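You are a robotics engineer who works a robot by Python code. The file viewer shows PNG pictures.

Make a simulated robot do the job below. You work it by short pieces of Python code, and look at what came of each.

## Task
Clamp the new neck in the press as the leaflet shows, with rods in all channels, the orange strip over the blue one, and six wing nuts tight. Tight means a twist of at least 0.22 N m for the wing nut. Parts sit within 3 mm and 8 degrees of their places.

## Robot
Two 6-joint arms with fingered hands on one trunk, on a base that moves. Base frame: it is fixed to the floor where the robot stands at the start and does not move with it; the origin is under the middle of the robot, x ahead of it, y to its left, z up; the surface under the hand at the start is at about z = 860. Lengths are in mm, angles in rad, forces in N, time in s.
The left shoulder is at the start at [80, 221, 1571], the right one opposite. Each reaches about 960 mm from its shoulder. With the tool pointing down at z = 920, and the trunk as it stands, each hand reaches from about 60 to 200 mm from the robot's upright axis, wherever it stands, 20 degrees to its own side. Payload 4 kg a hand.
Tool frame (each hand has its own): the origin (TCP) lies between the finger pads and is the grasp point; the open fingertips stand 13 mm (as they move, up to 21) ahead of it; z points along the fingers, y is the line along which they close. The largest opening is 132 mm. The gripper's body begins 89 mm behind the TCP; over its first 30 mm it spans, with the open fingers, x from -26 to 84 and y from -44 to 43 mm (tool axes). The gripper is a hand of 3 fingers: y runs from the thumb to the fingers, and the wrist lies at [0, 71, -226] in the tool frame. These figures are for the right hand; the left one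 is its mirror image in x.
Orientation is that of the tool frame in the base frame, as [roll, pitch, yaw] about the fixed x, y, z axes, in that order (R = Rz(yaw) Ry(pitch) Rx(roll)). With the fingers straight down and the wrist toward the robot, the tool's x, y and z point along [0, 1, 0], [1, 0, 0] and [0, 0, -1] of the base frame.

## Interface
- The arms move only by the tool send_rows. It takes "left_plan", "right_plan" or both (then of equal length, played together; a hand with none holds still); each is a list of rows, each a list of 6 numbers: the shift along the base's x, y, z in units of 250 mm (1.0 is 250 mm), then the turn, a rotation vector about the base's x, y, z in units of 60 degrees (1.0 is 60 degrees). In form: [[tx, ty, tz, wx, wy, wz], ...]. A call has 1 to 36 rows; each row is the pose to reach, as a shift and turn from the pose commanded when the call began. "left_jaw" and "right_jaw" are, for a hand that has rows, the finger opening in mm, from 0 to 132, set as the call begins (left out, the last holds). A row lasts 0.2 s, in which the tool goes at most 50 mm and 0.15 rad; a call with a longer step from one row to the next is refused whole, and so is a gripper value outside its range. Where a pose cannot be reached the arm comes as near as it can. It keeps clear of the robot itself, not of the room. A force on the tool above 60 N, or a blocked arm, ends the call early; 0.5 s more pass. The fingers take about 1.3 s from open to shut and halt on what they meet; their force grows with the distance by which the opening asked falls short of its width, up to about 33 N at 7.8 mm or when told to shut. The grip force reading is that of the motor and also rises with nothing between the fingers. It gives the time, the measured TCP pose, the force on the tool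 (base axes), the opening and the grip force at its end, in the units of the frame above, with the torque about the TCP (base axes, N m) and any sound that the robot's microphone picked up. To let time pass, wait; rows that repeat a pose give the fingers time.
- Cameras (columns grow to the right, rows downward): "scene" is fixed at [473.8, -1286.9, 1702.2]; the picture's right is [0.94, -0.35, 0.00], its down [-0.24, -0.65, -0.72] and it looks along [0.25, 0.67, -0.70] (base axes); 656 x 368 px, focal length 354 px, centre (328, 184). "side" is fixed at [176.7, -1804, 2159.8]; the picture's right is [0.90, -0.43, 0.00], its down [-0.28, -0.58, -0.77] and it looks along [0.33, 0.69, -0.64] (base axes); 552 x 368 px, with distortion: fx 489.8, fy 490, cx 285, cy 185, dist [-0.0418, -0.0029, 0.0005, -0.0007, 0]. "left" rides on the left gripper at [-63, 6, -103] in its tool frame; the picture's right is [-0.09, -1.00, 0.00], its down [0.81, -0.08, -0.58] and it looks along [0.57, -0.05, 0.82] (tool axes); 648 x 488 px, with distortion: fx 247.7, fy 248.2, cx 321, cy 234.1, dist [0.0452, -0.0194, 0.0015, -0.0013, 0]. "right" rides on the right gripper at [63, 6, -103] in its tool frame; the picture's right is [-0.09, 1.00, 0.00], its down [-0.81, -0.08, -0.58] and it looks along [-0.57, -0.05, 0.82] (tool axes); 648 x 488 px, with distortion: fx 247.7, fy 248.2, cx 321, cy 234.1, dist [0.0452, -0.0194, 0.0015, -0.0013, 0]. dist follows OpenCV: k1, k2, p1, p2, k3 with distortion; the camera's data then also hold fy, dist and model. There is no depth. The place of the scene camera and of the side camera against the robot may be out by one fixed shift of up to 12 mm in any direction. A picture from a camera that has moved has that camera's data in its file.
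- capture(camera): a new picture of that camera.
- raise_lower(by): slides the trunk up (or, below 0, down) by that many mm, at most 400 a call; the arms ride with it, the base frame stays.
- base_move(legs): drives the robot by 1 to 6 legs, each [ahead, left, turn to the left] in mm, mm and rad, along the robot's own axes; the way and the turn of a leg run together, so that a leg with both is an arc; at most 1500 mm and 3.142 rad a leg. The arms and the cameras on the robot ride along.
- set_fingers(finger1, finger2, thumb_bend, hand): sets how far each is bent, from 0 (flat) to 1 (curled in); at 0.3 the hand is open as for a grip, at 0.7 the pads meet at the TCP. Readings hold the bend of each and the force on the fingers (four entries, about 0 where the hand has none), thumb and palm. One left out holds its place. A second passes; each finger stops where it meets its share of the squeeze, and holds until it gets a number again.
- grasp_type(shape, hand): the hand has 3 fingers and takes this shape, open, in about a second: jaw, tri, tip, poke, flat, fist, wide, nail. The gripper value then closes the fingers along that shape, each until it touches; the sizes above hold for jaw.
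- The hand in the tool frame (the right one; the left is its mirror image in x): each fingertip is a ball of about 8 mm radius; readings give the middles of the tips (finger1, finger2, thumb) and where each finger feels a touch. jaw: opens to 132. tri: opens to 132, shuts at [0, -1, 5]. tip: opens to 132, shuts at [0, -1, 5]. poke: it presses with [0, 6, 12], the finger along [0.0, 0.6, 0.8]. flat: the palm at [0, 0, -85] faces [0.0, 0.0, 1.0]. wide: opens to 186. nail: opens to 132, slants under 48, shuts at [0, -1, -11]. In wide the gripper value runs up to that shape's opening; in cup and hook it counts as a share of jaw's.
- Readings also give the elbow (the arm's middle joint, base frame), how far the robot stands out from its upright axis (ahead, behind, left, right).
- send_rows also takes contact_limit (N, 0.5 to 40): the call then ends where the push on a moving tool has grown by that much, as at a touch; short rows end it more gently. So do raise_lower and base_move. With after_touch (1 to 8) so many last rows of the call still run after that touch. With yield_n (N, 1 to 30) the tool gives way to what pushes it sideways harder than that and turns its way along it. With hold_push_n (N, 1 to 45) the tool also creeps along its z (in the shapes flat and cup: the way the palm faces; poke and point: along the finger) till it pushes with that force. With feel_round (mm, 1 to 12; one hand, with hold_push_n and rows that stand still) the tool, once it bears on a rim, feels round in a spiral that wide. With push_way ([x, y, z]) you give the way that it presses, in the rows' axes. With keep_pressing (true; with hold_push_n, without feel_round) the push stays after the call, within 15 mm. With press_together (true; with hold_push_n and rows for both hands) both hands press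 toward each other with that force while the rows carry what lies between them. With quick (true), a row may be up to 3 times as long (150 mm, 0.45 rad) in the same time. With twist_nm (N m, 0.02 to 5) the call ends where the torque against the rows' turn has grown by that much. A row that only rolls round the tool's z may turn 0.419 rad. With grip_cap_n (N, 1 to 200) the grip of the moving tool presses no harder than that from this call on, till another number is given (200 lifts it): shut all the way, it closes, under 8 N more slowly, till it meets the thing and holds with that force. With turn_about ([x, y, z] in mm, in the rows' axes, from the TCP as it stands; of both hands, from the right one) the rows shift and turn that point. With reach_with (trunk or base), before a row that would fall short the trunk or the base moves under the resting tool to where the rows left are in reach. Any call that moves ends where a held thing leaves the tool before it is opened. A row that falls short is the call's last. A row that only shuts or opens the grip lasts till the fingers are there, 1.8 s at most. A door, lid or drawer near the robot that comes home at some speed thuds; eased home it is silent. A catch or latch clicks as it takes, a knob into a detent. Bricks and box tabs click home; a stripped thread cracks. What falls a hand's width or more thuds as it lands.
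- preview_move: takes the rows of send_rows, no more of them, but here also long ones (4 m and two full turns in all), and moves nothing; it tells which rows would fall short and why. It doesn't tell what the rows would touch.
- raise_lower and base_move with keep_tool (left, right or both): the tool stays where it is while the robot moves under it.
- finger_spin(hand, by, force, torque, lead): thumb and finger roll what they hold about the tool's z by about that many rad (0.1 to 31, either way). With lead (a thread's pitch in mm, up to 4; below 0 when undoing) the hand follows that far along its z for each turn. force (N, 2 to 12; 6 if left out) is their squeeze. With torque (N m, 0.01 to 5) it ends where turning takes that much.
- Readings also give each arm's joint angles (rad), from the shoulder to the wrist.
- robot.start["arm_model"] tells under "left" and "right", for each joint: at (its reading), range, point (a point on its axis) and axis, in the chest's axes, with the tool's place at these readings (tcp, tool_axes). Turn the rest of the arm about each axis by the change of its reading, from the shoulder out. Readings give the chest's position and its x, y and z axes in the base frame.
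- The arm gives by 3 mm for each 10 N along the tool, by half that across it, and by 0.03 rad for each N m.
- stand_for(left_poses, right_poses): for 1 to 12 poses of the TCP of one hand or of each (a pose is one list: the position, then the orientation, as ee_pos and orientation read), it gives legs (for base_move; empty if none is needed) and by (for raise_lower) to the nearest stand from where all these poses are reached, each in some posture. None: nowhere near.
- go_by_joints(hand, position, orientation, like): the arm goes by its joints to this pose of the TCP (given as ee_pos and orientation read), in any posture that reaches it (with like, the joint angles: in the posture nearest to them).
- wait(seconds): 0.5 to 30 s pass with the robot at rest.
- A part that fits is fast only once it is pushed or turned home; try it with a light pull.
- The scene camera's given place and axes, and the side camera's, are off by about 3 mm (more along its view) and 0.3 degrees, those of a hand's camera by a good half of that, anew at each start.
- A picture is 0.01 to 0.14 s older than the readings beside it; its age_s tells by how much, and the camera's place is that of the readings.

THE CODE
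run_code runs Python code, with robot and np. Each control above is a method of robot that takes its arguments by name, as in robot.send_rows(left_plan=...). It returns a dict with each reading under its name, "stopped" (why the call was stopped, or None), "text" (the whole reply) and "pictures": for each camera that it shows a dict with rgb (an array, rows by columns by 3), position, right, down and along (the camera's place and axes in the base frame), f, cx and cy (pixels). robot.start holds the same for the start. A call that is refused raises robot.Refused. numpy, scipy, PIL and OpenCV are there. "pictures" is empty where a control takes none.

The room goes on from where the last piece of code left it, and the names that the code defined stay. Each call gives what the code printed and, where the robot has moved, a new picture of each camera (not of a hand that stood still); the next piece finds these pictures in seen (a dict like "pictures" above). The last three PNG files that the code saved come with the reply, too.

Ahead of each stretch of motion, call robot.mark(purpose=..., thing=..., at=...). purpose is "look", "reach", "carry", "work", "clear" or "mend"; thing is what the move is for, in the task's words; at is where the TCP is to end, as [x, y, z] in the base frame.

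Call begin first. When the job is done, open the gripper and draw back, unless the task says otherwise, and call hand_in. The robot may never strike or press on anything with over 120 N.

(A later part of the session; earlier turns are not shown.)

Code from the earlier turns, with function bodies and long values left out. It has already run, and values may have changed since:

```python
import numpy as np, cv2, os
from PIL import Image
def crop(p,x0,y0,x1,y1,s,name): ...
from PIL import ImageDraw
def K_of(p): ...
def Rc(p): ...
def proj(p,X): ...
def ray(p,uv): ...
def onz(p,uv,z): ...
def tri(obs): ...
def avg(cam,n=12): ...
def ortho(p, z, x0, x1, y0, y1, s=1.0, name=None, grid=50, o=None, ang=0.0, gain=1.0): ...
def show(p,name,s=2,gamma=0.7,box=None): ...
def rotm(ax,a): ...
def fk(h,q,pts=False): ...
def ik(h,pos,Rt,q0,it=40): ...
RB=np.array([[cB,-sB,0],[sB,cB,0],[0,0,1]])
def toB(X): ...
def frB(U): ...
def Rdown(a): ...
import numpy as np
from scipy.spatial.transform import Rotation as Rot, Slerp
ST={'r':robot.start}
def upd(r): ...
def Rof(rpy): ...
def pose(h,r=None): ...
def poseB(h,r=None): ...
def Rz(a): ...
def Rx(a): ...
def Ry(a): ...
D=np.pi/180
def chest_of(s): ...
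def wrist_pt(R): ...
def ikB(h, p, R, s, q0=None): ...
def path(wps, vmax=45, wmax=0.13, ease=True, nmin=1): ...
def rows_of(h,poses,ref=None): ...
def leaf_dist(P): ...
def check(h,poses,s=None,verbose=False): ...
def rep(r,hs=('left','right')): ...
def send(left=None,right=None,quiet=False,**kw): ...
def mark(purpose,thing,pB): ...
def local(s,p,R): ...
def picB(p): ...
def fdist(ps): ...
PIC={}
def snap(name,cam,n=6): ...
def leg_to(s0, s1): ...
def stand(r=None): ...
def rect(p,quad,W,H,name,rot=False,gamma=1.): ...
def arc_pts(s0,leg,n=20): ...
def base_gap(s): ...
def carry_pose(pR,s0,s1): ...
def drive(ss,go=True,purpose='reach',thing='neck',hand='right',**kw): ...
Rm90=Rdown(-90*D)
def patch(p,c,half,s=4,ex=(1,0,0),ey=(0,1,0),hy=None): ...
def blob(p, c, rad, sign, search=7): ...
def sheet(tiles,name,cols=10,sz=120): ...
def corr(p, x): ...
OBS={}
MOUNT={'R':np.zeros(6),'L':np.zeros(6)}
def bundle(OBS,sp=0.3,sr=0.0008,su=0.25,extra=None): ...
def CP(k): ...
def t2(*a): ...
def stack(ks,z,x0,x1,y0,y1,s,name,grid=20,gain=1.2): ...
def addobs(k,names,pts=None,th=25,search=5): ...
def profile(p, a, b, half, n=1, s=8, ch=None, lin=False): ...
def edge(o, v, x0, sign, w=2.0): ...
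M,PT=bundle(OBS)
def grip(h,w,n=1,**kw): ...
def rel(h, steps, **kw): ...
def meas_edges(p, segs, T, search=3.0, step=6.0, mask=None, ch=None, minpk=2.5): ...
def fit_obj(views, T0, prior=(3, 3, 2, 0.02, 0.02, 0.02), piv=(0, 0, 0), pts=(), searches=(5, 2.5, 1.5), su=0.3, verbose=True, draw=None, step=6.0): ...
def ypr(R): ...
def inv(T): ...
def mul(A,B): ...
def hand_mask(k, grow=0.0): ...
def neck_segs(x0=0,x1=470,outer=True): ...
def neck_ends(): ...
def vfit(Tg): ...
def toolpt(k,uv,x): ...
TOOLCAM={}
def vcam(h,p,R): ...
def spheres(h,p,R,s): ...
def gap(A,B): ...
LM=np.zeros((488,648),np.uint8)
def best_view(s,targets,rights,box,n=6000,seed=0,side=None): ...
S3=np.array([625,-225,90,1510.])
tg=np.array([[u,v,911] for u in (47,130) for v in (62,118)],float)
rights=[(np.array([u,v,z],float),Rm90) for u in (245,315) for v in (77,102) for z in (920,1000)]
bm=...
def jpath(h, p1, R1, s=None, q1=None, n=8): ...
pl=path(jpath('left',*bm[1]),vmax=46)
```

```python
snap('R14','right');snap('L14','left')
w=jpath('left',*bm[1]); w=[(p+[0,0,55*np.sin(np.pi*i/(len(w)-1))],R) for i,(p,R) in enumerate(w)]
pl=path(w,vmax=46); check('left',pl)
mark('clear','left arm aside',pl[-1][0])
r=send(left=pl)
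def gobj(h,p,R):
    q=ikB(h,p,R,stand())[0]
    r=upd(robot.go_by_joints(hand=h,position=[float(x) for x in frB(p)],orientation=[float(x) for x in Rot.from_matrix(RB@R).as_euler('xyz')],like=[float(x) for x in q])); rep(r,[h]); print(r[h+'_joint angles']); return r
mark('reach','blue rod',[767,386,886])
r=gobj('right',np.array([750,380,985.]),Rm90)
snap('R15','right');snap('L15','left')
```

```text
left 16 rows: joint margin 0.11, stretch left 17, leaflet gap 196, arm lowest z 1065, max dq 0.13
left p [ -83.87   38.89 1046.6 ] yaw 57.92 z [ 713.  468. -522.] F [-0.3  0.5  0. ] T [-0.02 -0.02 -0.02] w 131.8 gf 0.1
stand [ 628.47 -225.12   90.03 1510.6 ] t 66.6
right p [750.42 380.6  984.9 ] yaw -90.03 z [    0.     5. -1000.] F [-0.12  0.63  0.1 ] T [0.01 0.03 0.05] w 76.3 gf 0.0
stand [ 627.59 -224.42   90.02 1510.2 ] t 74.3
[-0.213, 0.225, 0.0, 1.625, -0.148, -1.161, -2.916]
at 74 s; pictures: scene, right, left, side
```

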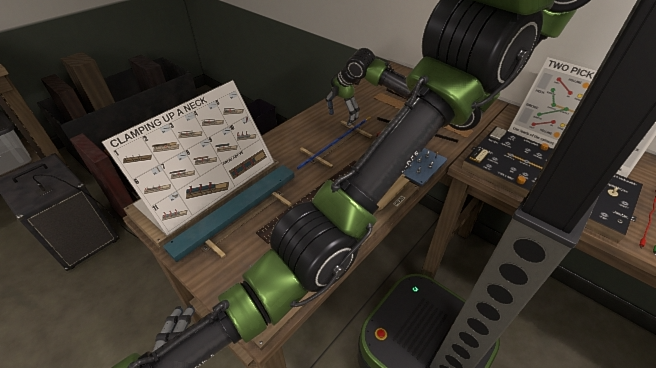

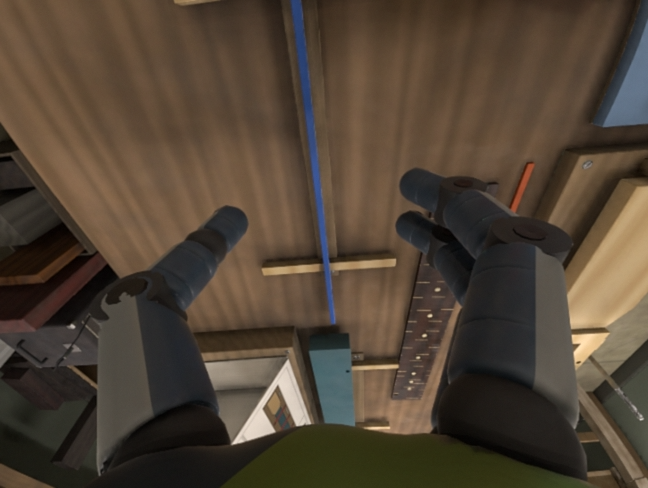

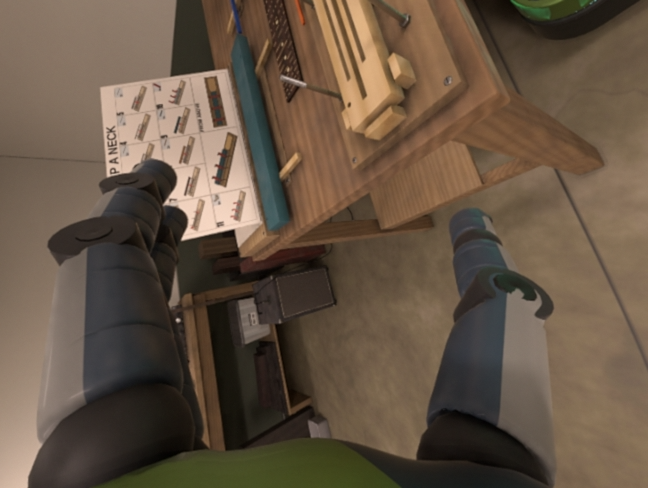

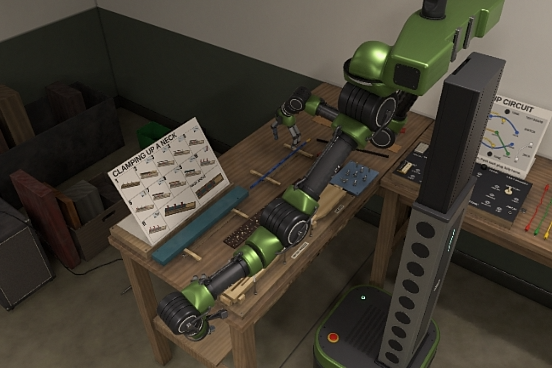

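```python
import io,contextlib
def masked(k,X,grow=4):
    uv=proj(CP(k),X)
    if not(8<uv[0]<640 and 8<uv[1]<480): return True
    return hand_mask(k,grow)[int(uv[1]),int(uv[0])]>0
tl=[]
with contextlib.redirect_stdout(io.StringIO()):
  for k in ['R9','R10','R11','R12','R13','R14','R15','L14','R6']:
    nm=[n for n in PT if n[:2]!='nh' and not masked(k,PT[n]) and np.linalg.norm(PT[n]-CP(k)['position'])<480]
    tl+=addobs(k,nm,th=40 if k!='L14' else 30,search=3)
sheet(tl,'a.png',12,110)
stack(['R14','R15','R5','R0','L14'],884,500,980,365,410,3,'b.png',10)
```

```text
at 74 s; pictures: a.png, b.png
```

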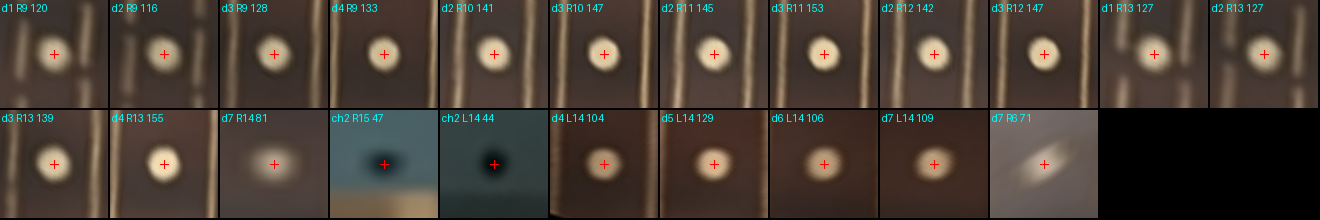

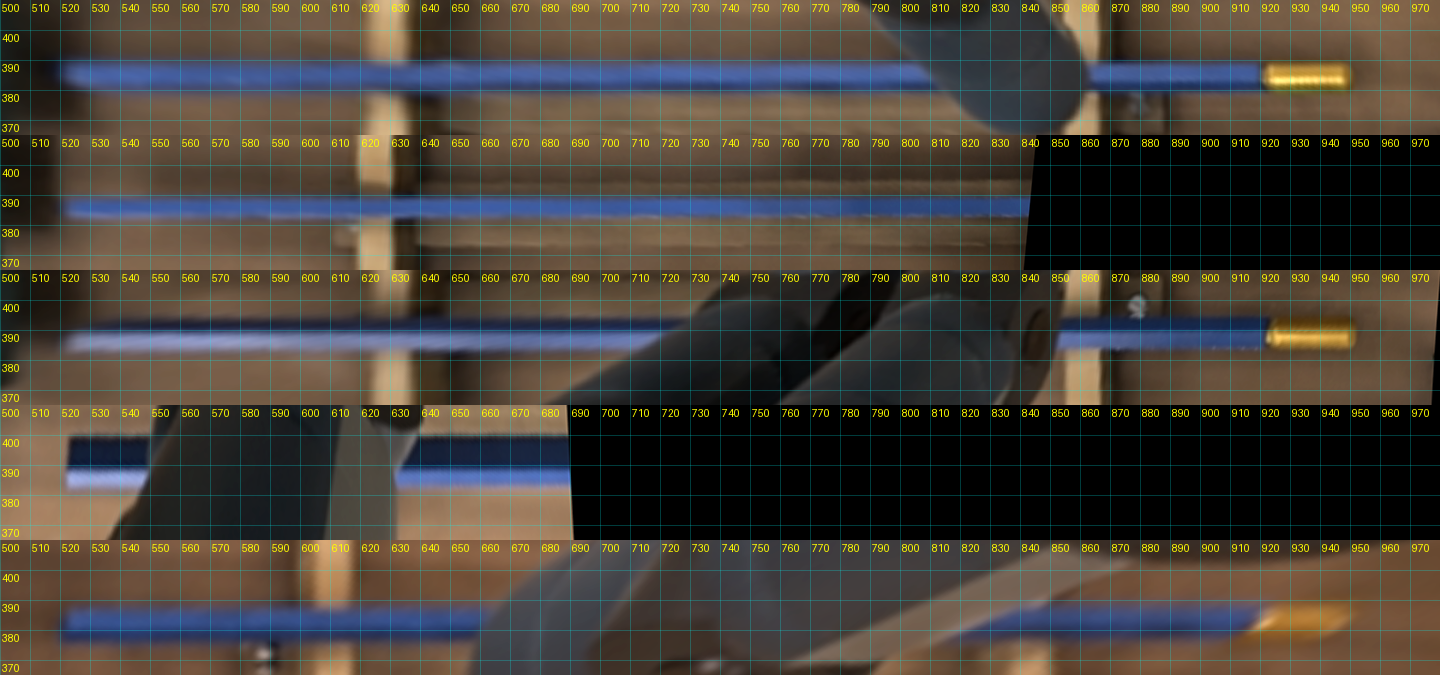

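```python
del OBS['d7','R6']
with contextlib.redirect_stdout(io.StringIO()) as f: M,PT2=bundle(OBS,sp=0.6,sr=0.0015,su=0.15)
print(f.getvalue()); 
for n in PT2: print(n,PT2[n])
def tipdraw(k,Mx,box,s=5):
    p=corr(PIC[k],Mx); h='right' if k[0]=='R' else 'left'; t,R=poseB(h,p['st'])
    im=(255*(p['rgb'][box[1]:box[3],box[0]:box[2]]/255.)**.6).astype(np.uint8); I=Image.fromarray(im).resize((im.shape[1]*s,im.shape[0]*s),Image.BICUBIC); Dr=ImageDraw.Draw(I)
    for tip in p['st'][h+'_fingertips']:
        X=t+R@np.array(tip); d=X-p['position']; d/=np.linalg.norm(d); a=np.cross(d,[1,0,.3]); a/=np.linalg.norm(a); b=np.cross(d,a)
        for th in np.linspace(0,2*np.pi,40):
            u=(proj(p,X+8*(a*np.cos(th)+b*np.sin(th)))-box[:2]+.5)*s; Dr.ellipse([u[0]-1,u[1]-1,u[0]+1,u[1]+1],fill=(255,255,0))
    return np.array(I)
Image.fromarray(np.concatenate([tipdraw(k,M['R'],(140,150,520,260),4) for k in ('R4','R15','R6')],0)).save('a.png')
```

```text
R [ 0.48  0.15 -2.89 -0.69 -1.91  2.28] sd [0.51 0.71 1.09 1.02 1.02 1.04]
L [ 0.73  1.12  0.89 -1.32 -0.23  2.2 ] sd [0.78 1.17 0.89 1.68 1.28 1.53]
L1 [ 0.14  0.33  0.26 -1.38  0.71 -0.66] max px 0.11
L14 [ 0.63  0.48 -0.32 -0.62  0.37  0.72] max px 0.11
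L3 [-0.09 -0.07  0.01  0.63  0.12 -0.07] max px 0.11
L4 [ 0.14 -0.13 -0.28  0.5  -1.65  0.63] max px 0.08
L5 [-1.08 -0.37  0.56  0.23 -0.07 -0.11] max px 0.07
R0 [ 0.04 -0.04  0.63 -0.23  0.22 -0.35] max px 0.09
R1 [ 0.41  0.6  -0.1  -0.57  0.05  1.44] max px 0.08
R10 [-0.04 -0.57  0.08  0.76  0.09  0.35] max px 0.05
R11 [-0.07  0.11  0.02 -0.35 -0.16  0.08] max px 0.03
R12 [-0.14  0.67 -0.2  -0.67 -0.4  -0.42] max px 0.03
R13 [ 0.26 -0.12 -1.01  0.57  0.06 -0.02] max px 0.10
R14 [ 0.07 -0.22  0.06  0.69  0.18 -0.12] max px 0.02
R15 [ 0.02  0.06 -0.04 -0.19  0.06 -0.01] max px 0.01
R2 [ 0.22 -0.01 -0.09  0.12  0.75  0.2 ] max px 0.02
R3 [-0.11  0.23 -0.01 -0.15 -0.41  0.16] max px 0.13
R4 [ 0.04 -0.2   0.19 -0.14 -0.58  0.03] max px 0.16
R5 [-0.19  0.17 -0.26 -0.63  0.25 -1.11] max px 0.04
R9 [-0.44 -0.59  0.19  0.7  -0.53  0.41] max px 0.07
cost 19.69669015246265 n 160

ch1 [ 51.7  415.1  900.22]
ch2 [426.84 371.3  899.24]
d0 [289.72 257.46 867.74]
d1 [316.15 256.56 867.65]
d2 [345.81 255.59 867.56]
d3 [397.22 253.94 867.47]
d4 [458.46 251.88 867.35]
d5 [505.61 250.35 867.24]
d6 [558.43 248.58 867.2 ]
d7 [617.73 246.63 867.15]
nh1 [586.   587.4  883.34]
nh2 [961.49 544.02 882.61]
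at 74 s; pictures: a.png
```

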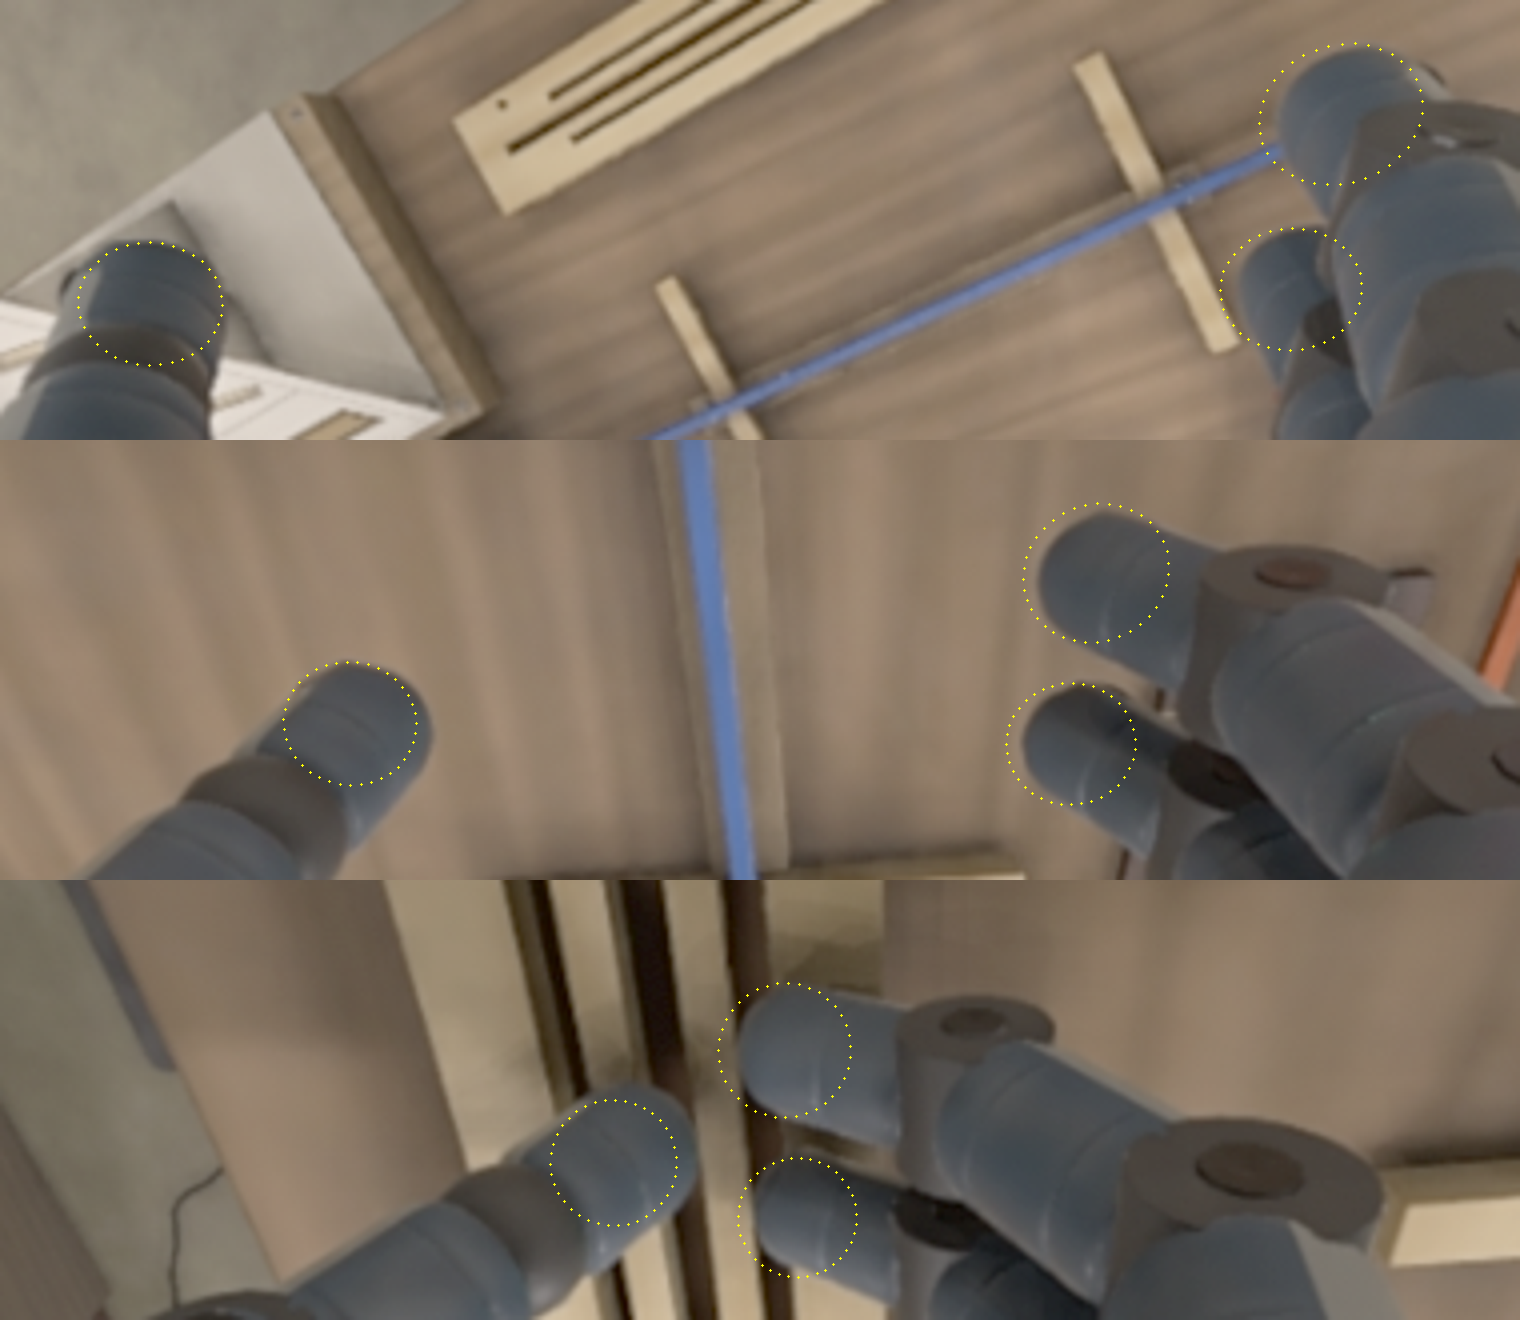

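```python
ex=lambda M: np.array([(M['R'][0]+125*M['R'][4]+1.16)/0.15,(M['R'][2]+2.0)/0.7,(M['R'][1]-125*M['R'][3]-0.0)/0.4])
with contextlib.redirect_stdout(io.StringIO()) as f: M,PT=bundle(OBS,sp=0.6,sr=0.0015,su=0.15,extra=ex)
print('\n'.join(f.getvalue().split('\n')[:2]+f.getvalue().split('\n')[-2:])); MOUNT.update(M); print(PT['d0'],PT['d7'],PT['nh2'],PT['ch1'],PT['ch2'])
BLUE=(-.7,-.2,.9)
def bar_segs(x0,x1,w,ch,pol=-1,z=0): return [([x0,w/2,z],[x1,w/2,z],[0,1,0],pol,ch),([x0,-w/2,z],[x1,-w/2,z],[0,-1,0],pol,ch)]
Tt0=(np.array([522.3,386,883.7]),np.eye(3))
Tr=fit_obj([(CP('R15'),bar_segs(3,398,6,BLUE),hand_mask('R15'))],Tt0,piv=(245,0,0),prior=(.1,3,.1,.001,.001,.02)); print(Tr[0],ypr(Tr[1]),Tr[0]+Tr[1]@[245,0,0])
g=Tr[0]+Tr[1]@[245,0,0]; g[2]=888.0
Rg=Rz(ypr(Tr[1])[0]*D)@Rm90
pr=path([poseB('right'),(g+[-4,0,40],Rg),(g+[0,0,14],Rg),(g,Rg)],vmax=22); check('right',pr)
r=send(right=pr,right_jaw=22); print(r['right_fingertips'])
snap('R16','right')
Tr2=fit_obj([(CP('R16'),bar_segs(3,398,6,BLUE),hand_mask('R16'))],Tr,piv=(245,0,0),prior=(.1,3,.1,.001,.001,.02),draw='a.png'); Ti=mul(inv(poseB('right')),Tr2); print('rod in tool',Ti[0]+Ti[1]@[245,0,0],ypr(Ti[1]))
```

```text
R [-0.82 -0.08 -2.31 -0.9  -1.29  2.25] sd [0.3  0.37 0.62 1.01 1.   1.04]
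L [ 0.96  0.84  1.55 -1.2  -0.1   2.04] sd [0.78 0.89 0.79 1.63 1.27 1.52]
cost 23.874254904846378 n 160

[289.71 258.26 867.45] [617.51 247.52 866.81] [961.19 544.84 881.98] [ 52.26 415.4  900.11] [426.71 372.06 898.9 ]
  seg res px 0:-0.14(52) 1:-0.13(52) | mad 0.14
  dx [-0.   1.4  0. ] drot deg [0.   0.   0.09]
[522.3  387.03 883.7 ] [0.09 0.   0.  ] [767.3 387.4 883.7]
right 6 rows: joint margin 0.07, stretch left 105, leaflet gap 263, arm lowest z 1062, max dq 0.06
right p [765.49 386.73 889.8 ] yaw -90.08 z [    3.    -2. -1000.] F [ 0.85  0.11 -0.4 ] T [ 0.01  0.   -0.05] w 20.9 gf 0.0
stand [ 627.59 -224.42   90.02 1510.2 ] t 76.1
[[12.5, 18.1, 5.2], [-12.4, 18.1, 5.9], [-0.1, -19.7, 4.1]]
  seg res px 0:0.02(67) 1:0.02(67) | mad 0.07
  dx [ 0.   -0.12 -0.  ] drot deg [-0.   -0.   -0.04]
rod in tool [ 1.8  -0.56  6.1 ] [  -0.13   -0.17 -179.91]
at 76 s; pictures: scene, right, side, a.png
```

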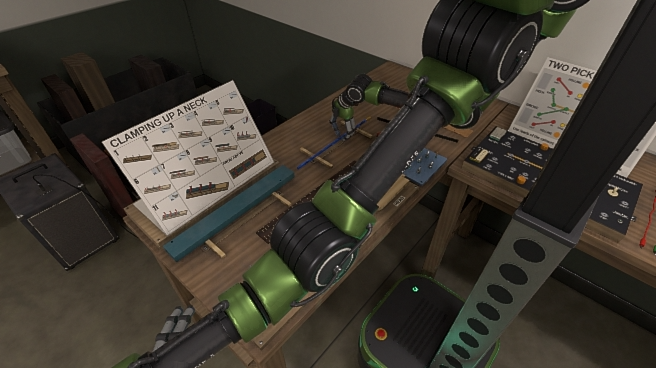

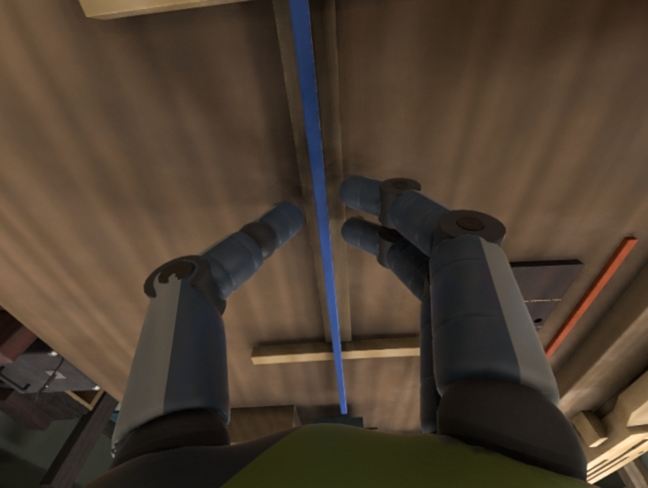

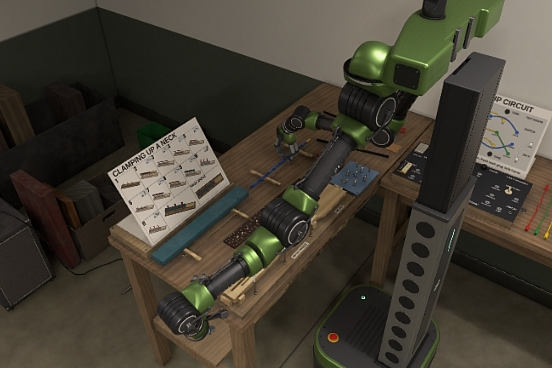

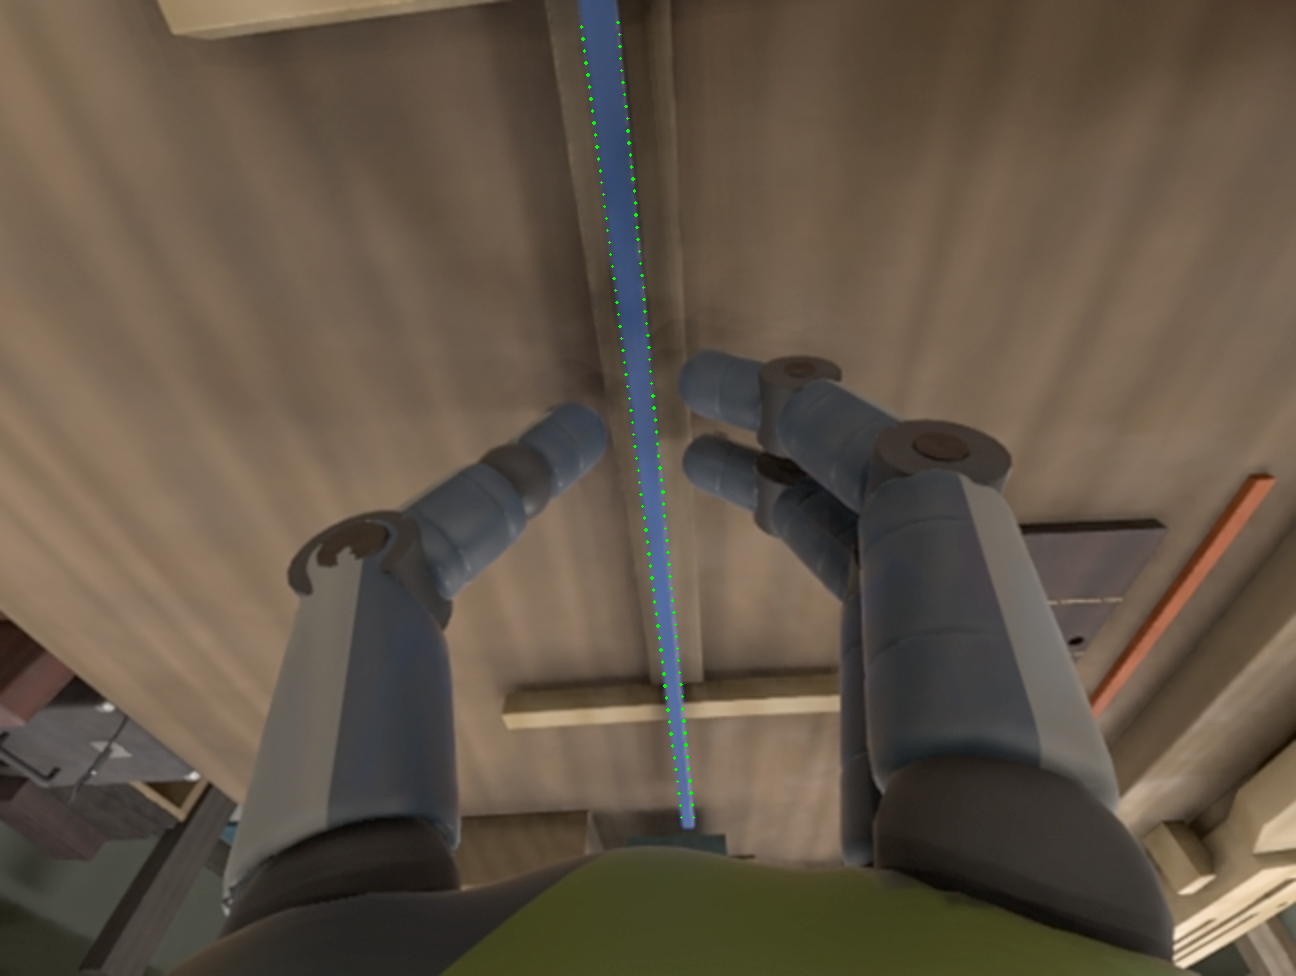

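```python
r=grip('right',0,grip_cap_n=18)
snap('R17','right')
if r['right_finger_force']>8 and r['right_width']>0.5:
    mark('carry','blue rod',[312,89.3,925])
    r=rel('right',[[0,0,k] for k in (3,9,17,26,32,32)]); print(r['right_fingertips'],r.get('right_touch'),r['right_finger forces'])
    snap('R18','right')
```

```text
right p [765.1  388.98 890.4 ] yaw -89.97 z [    4.     2. -1000.] F [-0.13  1.88  4.2 ] T [-0.01 -0.03 -0.03] w 2.0 gf 17.0
stand [ 627.53 -224.96   90.02 1510.3 ] t 78.0
  tips [[12.1, 5.5, 3.9], [-12.1, 6.2, 3.3], [-0.1, -3.8, 0.7]] ff [6.5, 5.6, 0.1, 0.0, 19.8, 0.0] touch [[11.2, 0.7, 5.6], [-10.8, 0.6, 5.8], [0.6, -0.7, 9.8]]
STOPPED: stopped in row 6 (right hand): the held thing left the tool; the commanded pose is now the measured one
right p [766.79 387.06 912.9 ] yaw -90.03 z [    1.    -4. -1000.] F [ 0.3 -0.5 -0.4] T [ 0.02 -0.01 -0.03] w 0.0 gf 18.4
stand [ 627.64 -224.34   90.02 1510.2 ] t 79.6
[[11.8, 3.3, 3.8], [-11.6, 3.5, 3.1], [0.9, -0.4, -1.2]] None [0.0, 0.0, 0.1, 0.1, 0.0, 0.0]
at 80 s; pictures: scene, right, side
```

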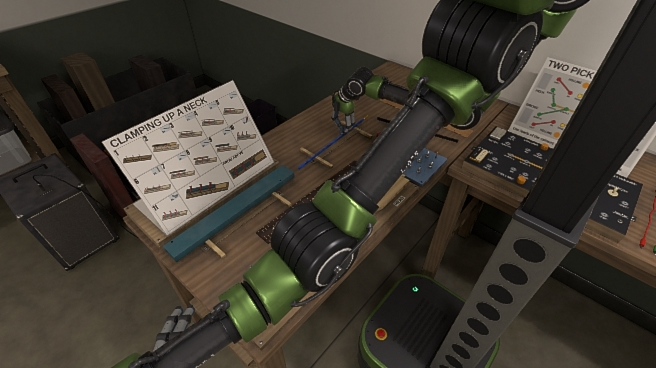

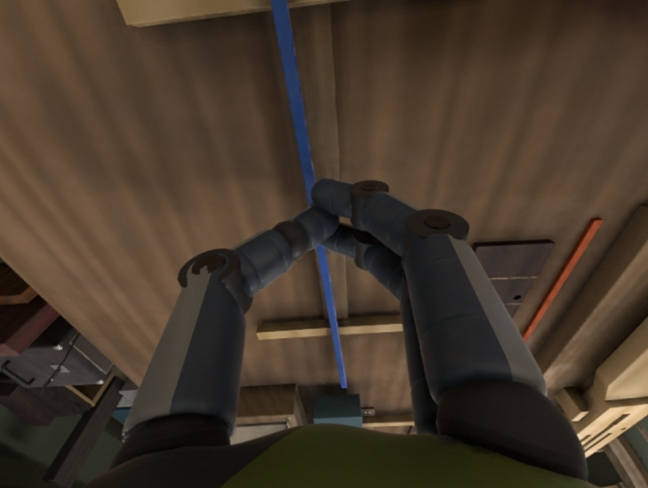

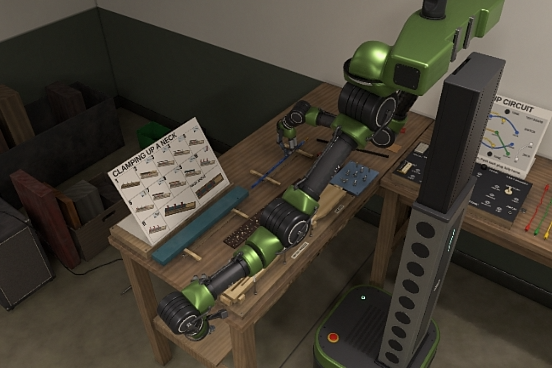

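```python
stack(['R16','R17','R18'],884,500,880,370,410,3.8,'a.png',10)
Image.fromarray(np.concatenate([np.array(Image.fromarray((255*(PIC[k]['rgb'][0:430,250:400]/255.)**.6).astype(np.uint8)).resize((450,1290),Image.BICUBIC)) for k in ('R16','R17','R18')],1)).save('b.png')
for k in ('R16','R18'):
  for u in (830,800,700,650,560):
    o,v=profile(CP(k),[u-8,390,883.7],[u+8,390,883.7],14,ch=BLUE); m=(v.max()+v.min())/2; ii=np.where(v>m)[0]; print(k,u,390+o[ii[0]],390+o[ii[-1]],o[ii[-1]]-o[ii[0]])
```

```text
R16 830 384.375 390.25 5.875
R16 800 384.25 390.375 6.125
R16 700 384.375 390.25 5.875
R16 650 384.125 390.25 6.125
R16 560 384.125 390.0 5.875
R18 830 391.875 398.375 6.5
R18 800 390.75 397.25 6.5
R18 700 387.25 393.625 6.375
R18 650 385.625 391.875 6.25
R18 560 382.125 388.375 6.25
at 80 s; pictures: a.png, b.png
```

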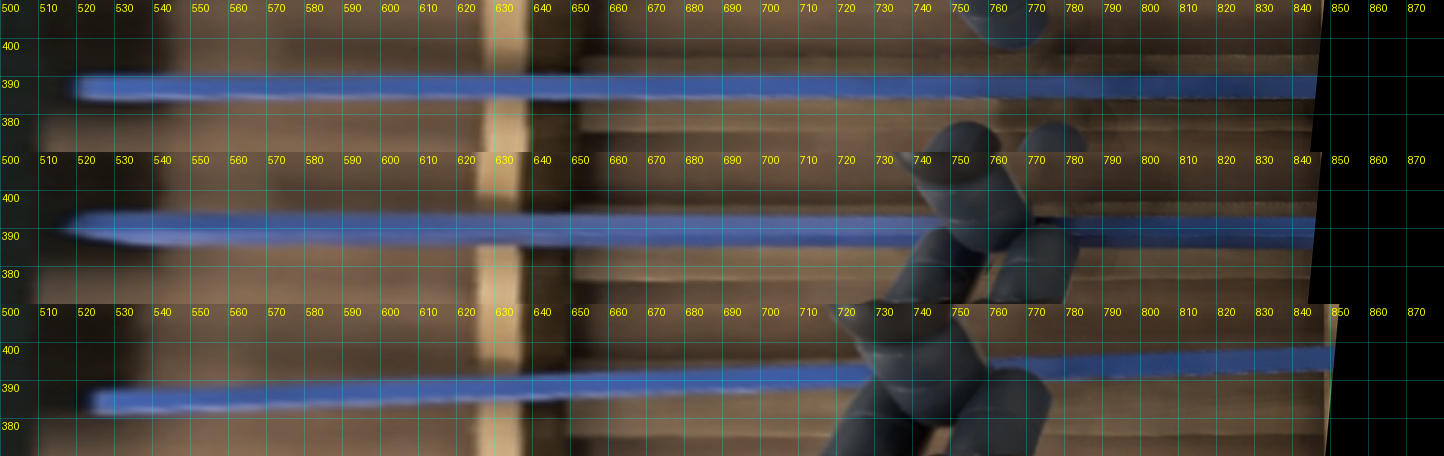

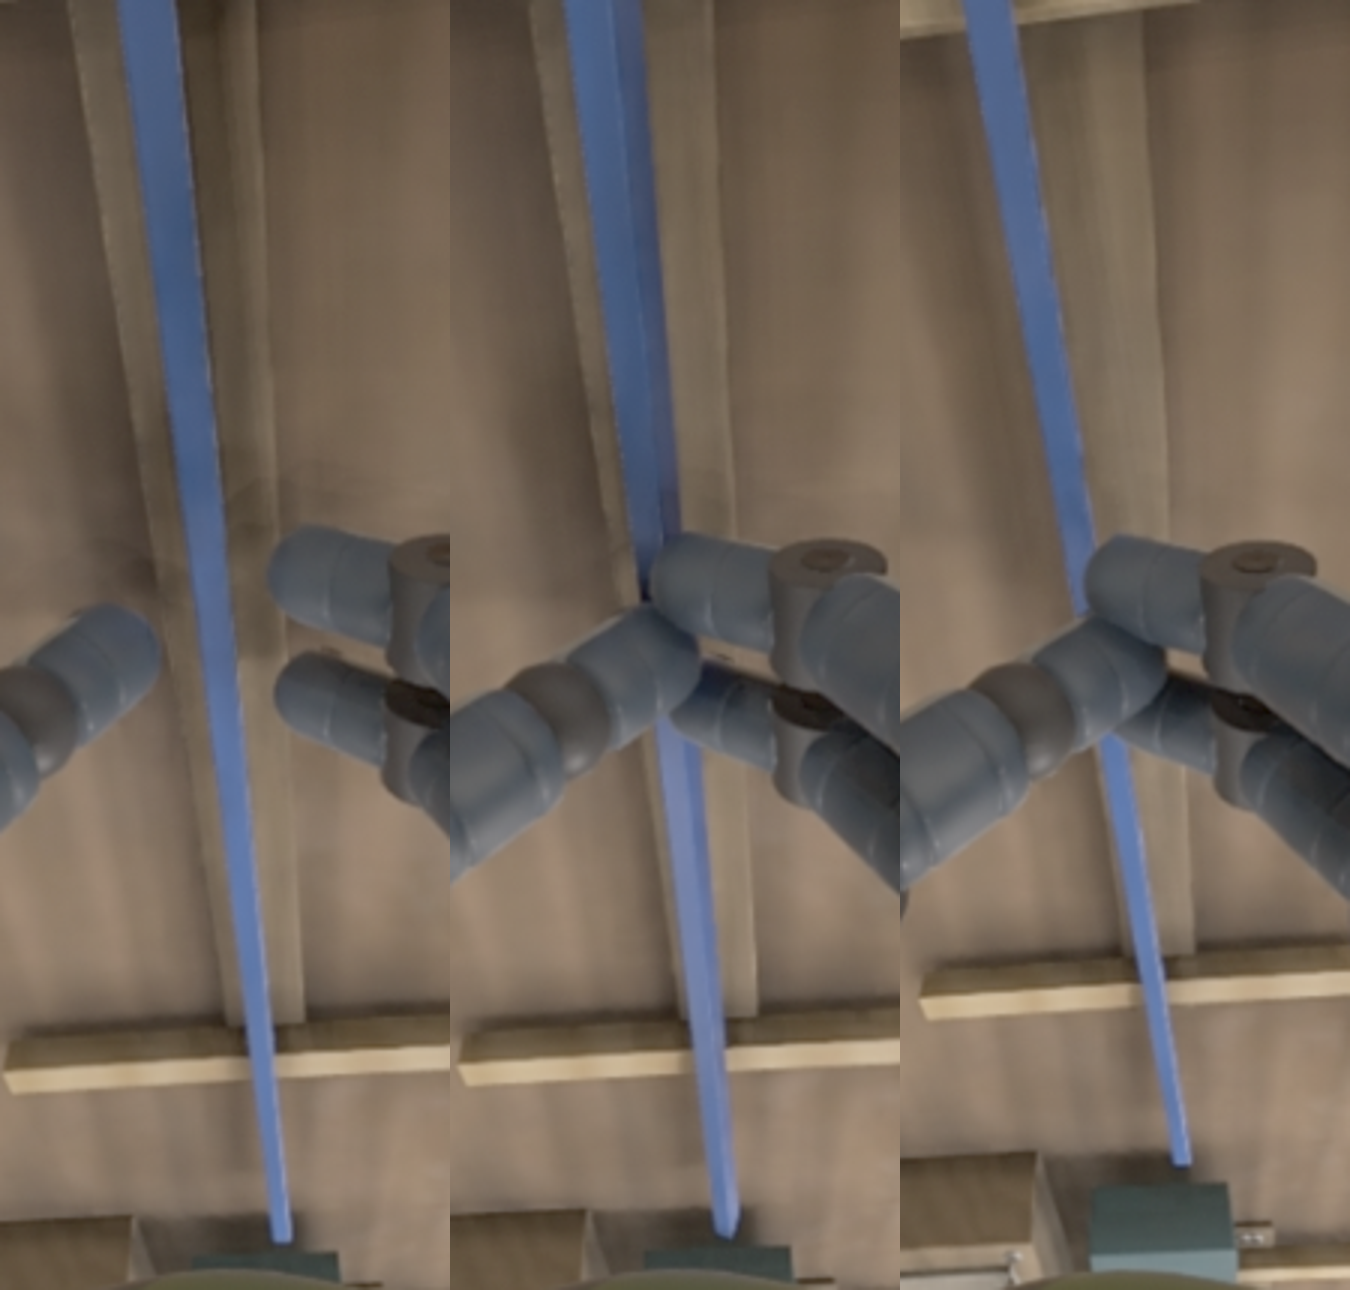

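```python
Tr=fit_obj([(CP('R18'),bar_segs(3,398,6,BLUE),hand_mask('R18'))],(np.array([523.5,383.9,883.7]),Rz(2.05*D)),piv=(245,0,0),prior=(.1,3,.1,.001,.001,.02)); print(Tr[0],ypr(Tr[1]))
Rg=Rz(ypr(Tr[1])[0]*D)@Rx(-5*D)@Rm90
c=Tr[0]+Tr[1]@[245,0,-4.5]; g=c-Rg@np.array([0,-1.0,4.0]); print(g)
mark('mend','blue rod',g)
r=grip('right',22)
pr=path([poseB('right'),(g+[0,0,18],Rg),(g,Rg)],vmax=10,wmax=0.05); check('right',pr)
r=send(right=pr); snap('R19','right')
Tr2=fit_obj([(CP('R19'),bar_segs(3,398,6,BLUE),hand_mask('R19'))],Tr,piv=(245,0,0),prior=(.1,3,3,.001,.001,.02)); Ti=mul(inv(poseB('right')),Tr2); print('rod in tool',Ti[0]+Ti[1]@[245,0,-4.5],ypr(Ti[1]))
```

```text
seg res px 0:-0.17(52) 1:-0.25(49) | mad 0.20
  dx [-0.    0.26  0.01] drot deg [ 0.   -0.    0.04]
[523.5  384.01 883.7 ] [ 2.09 -0.    0.  ]
[768.36 392.28 883.28]
right p [766.74 386.97 913.  ] yaw -90.03 z [    1.    -4. -1000.] F [-0.12  0.63 -0.1 ] T [-0.01  0.    0.01] w 22.1 gf 0.0
stand [ 627.59 -224.42   90.02 1510.2 ] t 80.6
  tips [[11.4, 19.0, 5.0], [-11.5, 19.2, 5.1], [0.0, -19.9, 3.5]] ff [0.0, 0.0, 0.0, 0.0, 0.0, 0.0] touch None
right 6 rows: joint margin 0.01, stretch left 87, leaflet gap 260, arm lowest z 1062, max dq 0.05
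right p [768.45 392.29 883.2 ] yaw -87.84 z [   2.  -83. -997.] F [-0.29 -0.75 -0.1 ] T [-0.02  0.01  0.01] w 22.4 gf 0.1
stand [ 627.6  -224.2    90.02 1510.2 ] t 82.3
  seg res px 0:0.03(67) 1:0.05(68) | mad 0.11
  dx [ 0.    0.07 -0.68] drot deg [ 0.   -0.   -0.02]
rod in tool [-0.09 -1.1   4.6 ] [   0.09    0.05 -175.21]
at 82 s; pictures: scene, right, side
```

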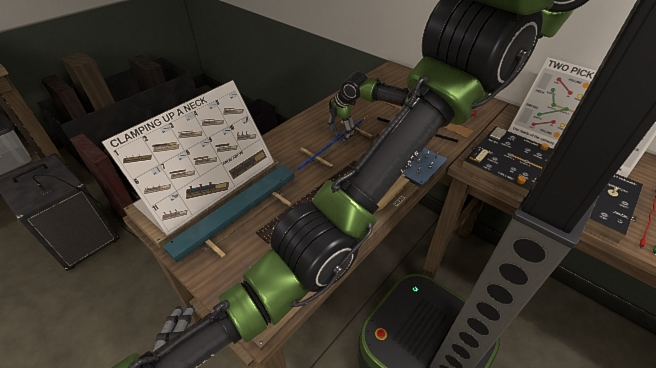

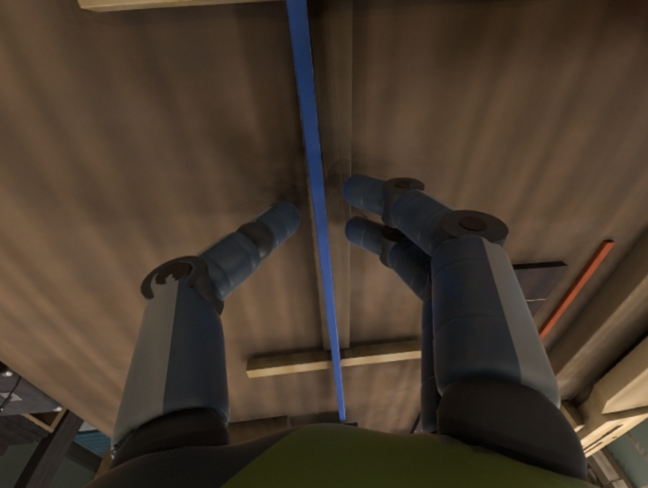

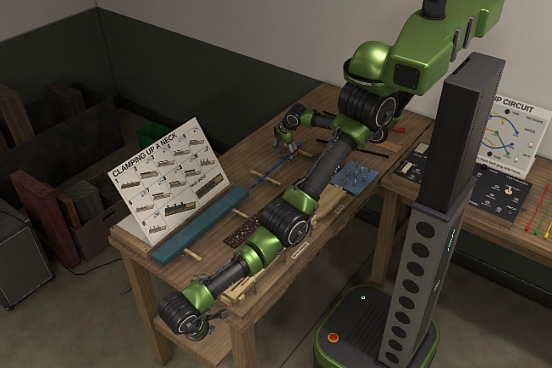

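```python
r=grip('right',0,grip_cap_n=14); print(r['right_joint angles'])
snap('R20','right')
def zoom(ks,box,s,name,g=.6):
    Image.fromarray(np.concatenate([np.array(Image.fromarray((255*(PIC[k]['rgb'][box[1]:box[3],box[0]:box[2]]/255.)**g).astype(np.uint8)).resize((int((box[2]-box[0])*s),int((box[3]-box[1])*s)),Image.BICUBIC)) for k in ks],1)).save(name)
zoom(['R19','R20'],(250,0,400,430),2.5,'a.png')
```

```text
right p [768.41 392.2  882.9 ] yaw -87.84 z [   2.  -83. -997.] F [-0.26  0.36  1.  ] T [-0.02  0.    0.01] w 4.1 gf 14.1
stand [ 627.69 -224.02   90.02 1510.2 ] t 83.9
  tips [[11.6, 8.3, 4.7], [-13.1, 8.7, 5.3], [0.2, -9.2, 3.3]] ff [6.4, 6.0, 0.0, 0.0, 12.5, 0.1] touch [[11.4, 2.7, 4.0], [-11.2, 3.7, 4.4], [0.5, -3.4, 3.8]]
[-0.157, 0.298, 0.0, 1.241, -0.082, -0.927, -2.991]
at 84 s; pictures: scene, right, side, a.png
```

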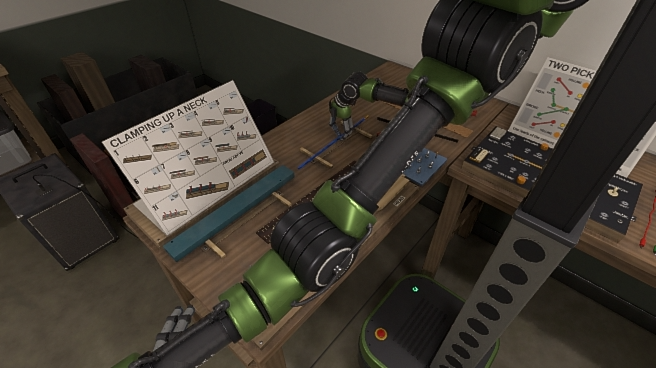

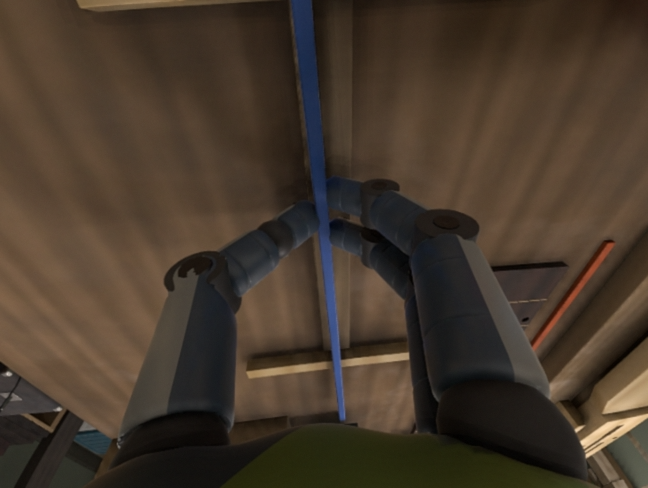

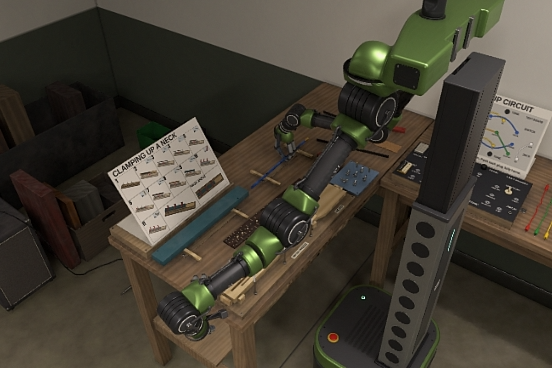

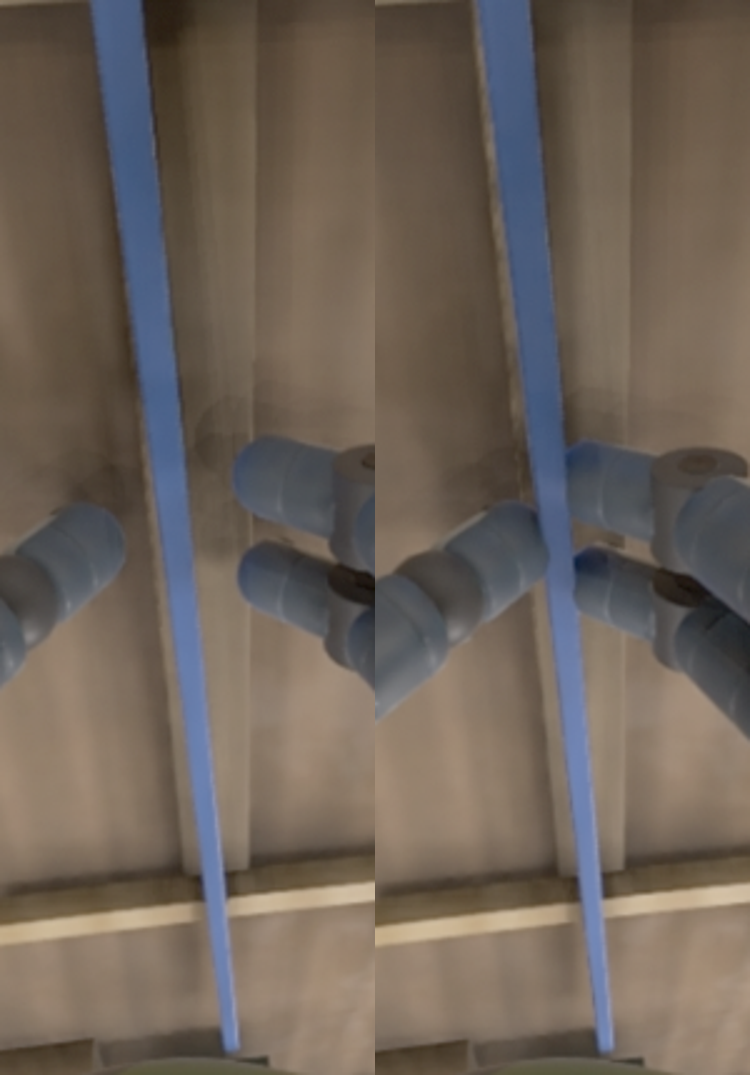

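```python
mark('carry','blue rod',[312,89.3,925])
r=rel('right',[[0,0,3,0,0,-.3*D],[-1,-1,10,0,0,-1.2*D],[-3,-5,22,0,0,-2.2*D],[-6,-12,36,0,0,-3*D],[-8,-18,45,0,0,-3*D]]); print(r['right_fingertips'],r.get('right_touch'),r['right_finger forces'],r['right_joint angles'])
snap('R21','right')
zoom(['R20','R21'],(250,0,400,430),2.5,'a.png')
```

```text
right p [761.15 373.52 929.9 ] yaw -90.60 z [  -1.  -85. -996.] F [ 0.18  0.13 -1.1 ] T [-0.   -0.01  0.01] w 3.4 gf 14.1
stand [ 627.6  -224.2    90.02 1510.2 ] t 85.5
[[11.6, 8.3, 4.7], [-13.1, 8.7, 5.3], [0.2, -9.2, 3.3]] [[11.1, 3.0, 3.9], [-12.6, 3.1, 4.3], [0.2, -2.5, 4.0]] [6.2, 5.9, 0.1, 0.0, 12.1, 0.0] [-0.187, 0.243, 0.0, 1.454, -0.127, -1.093, -2.922]
at 86 s; pictures: scene, right, side, a.png
```

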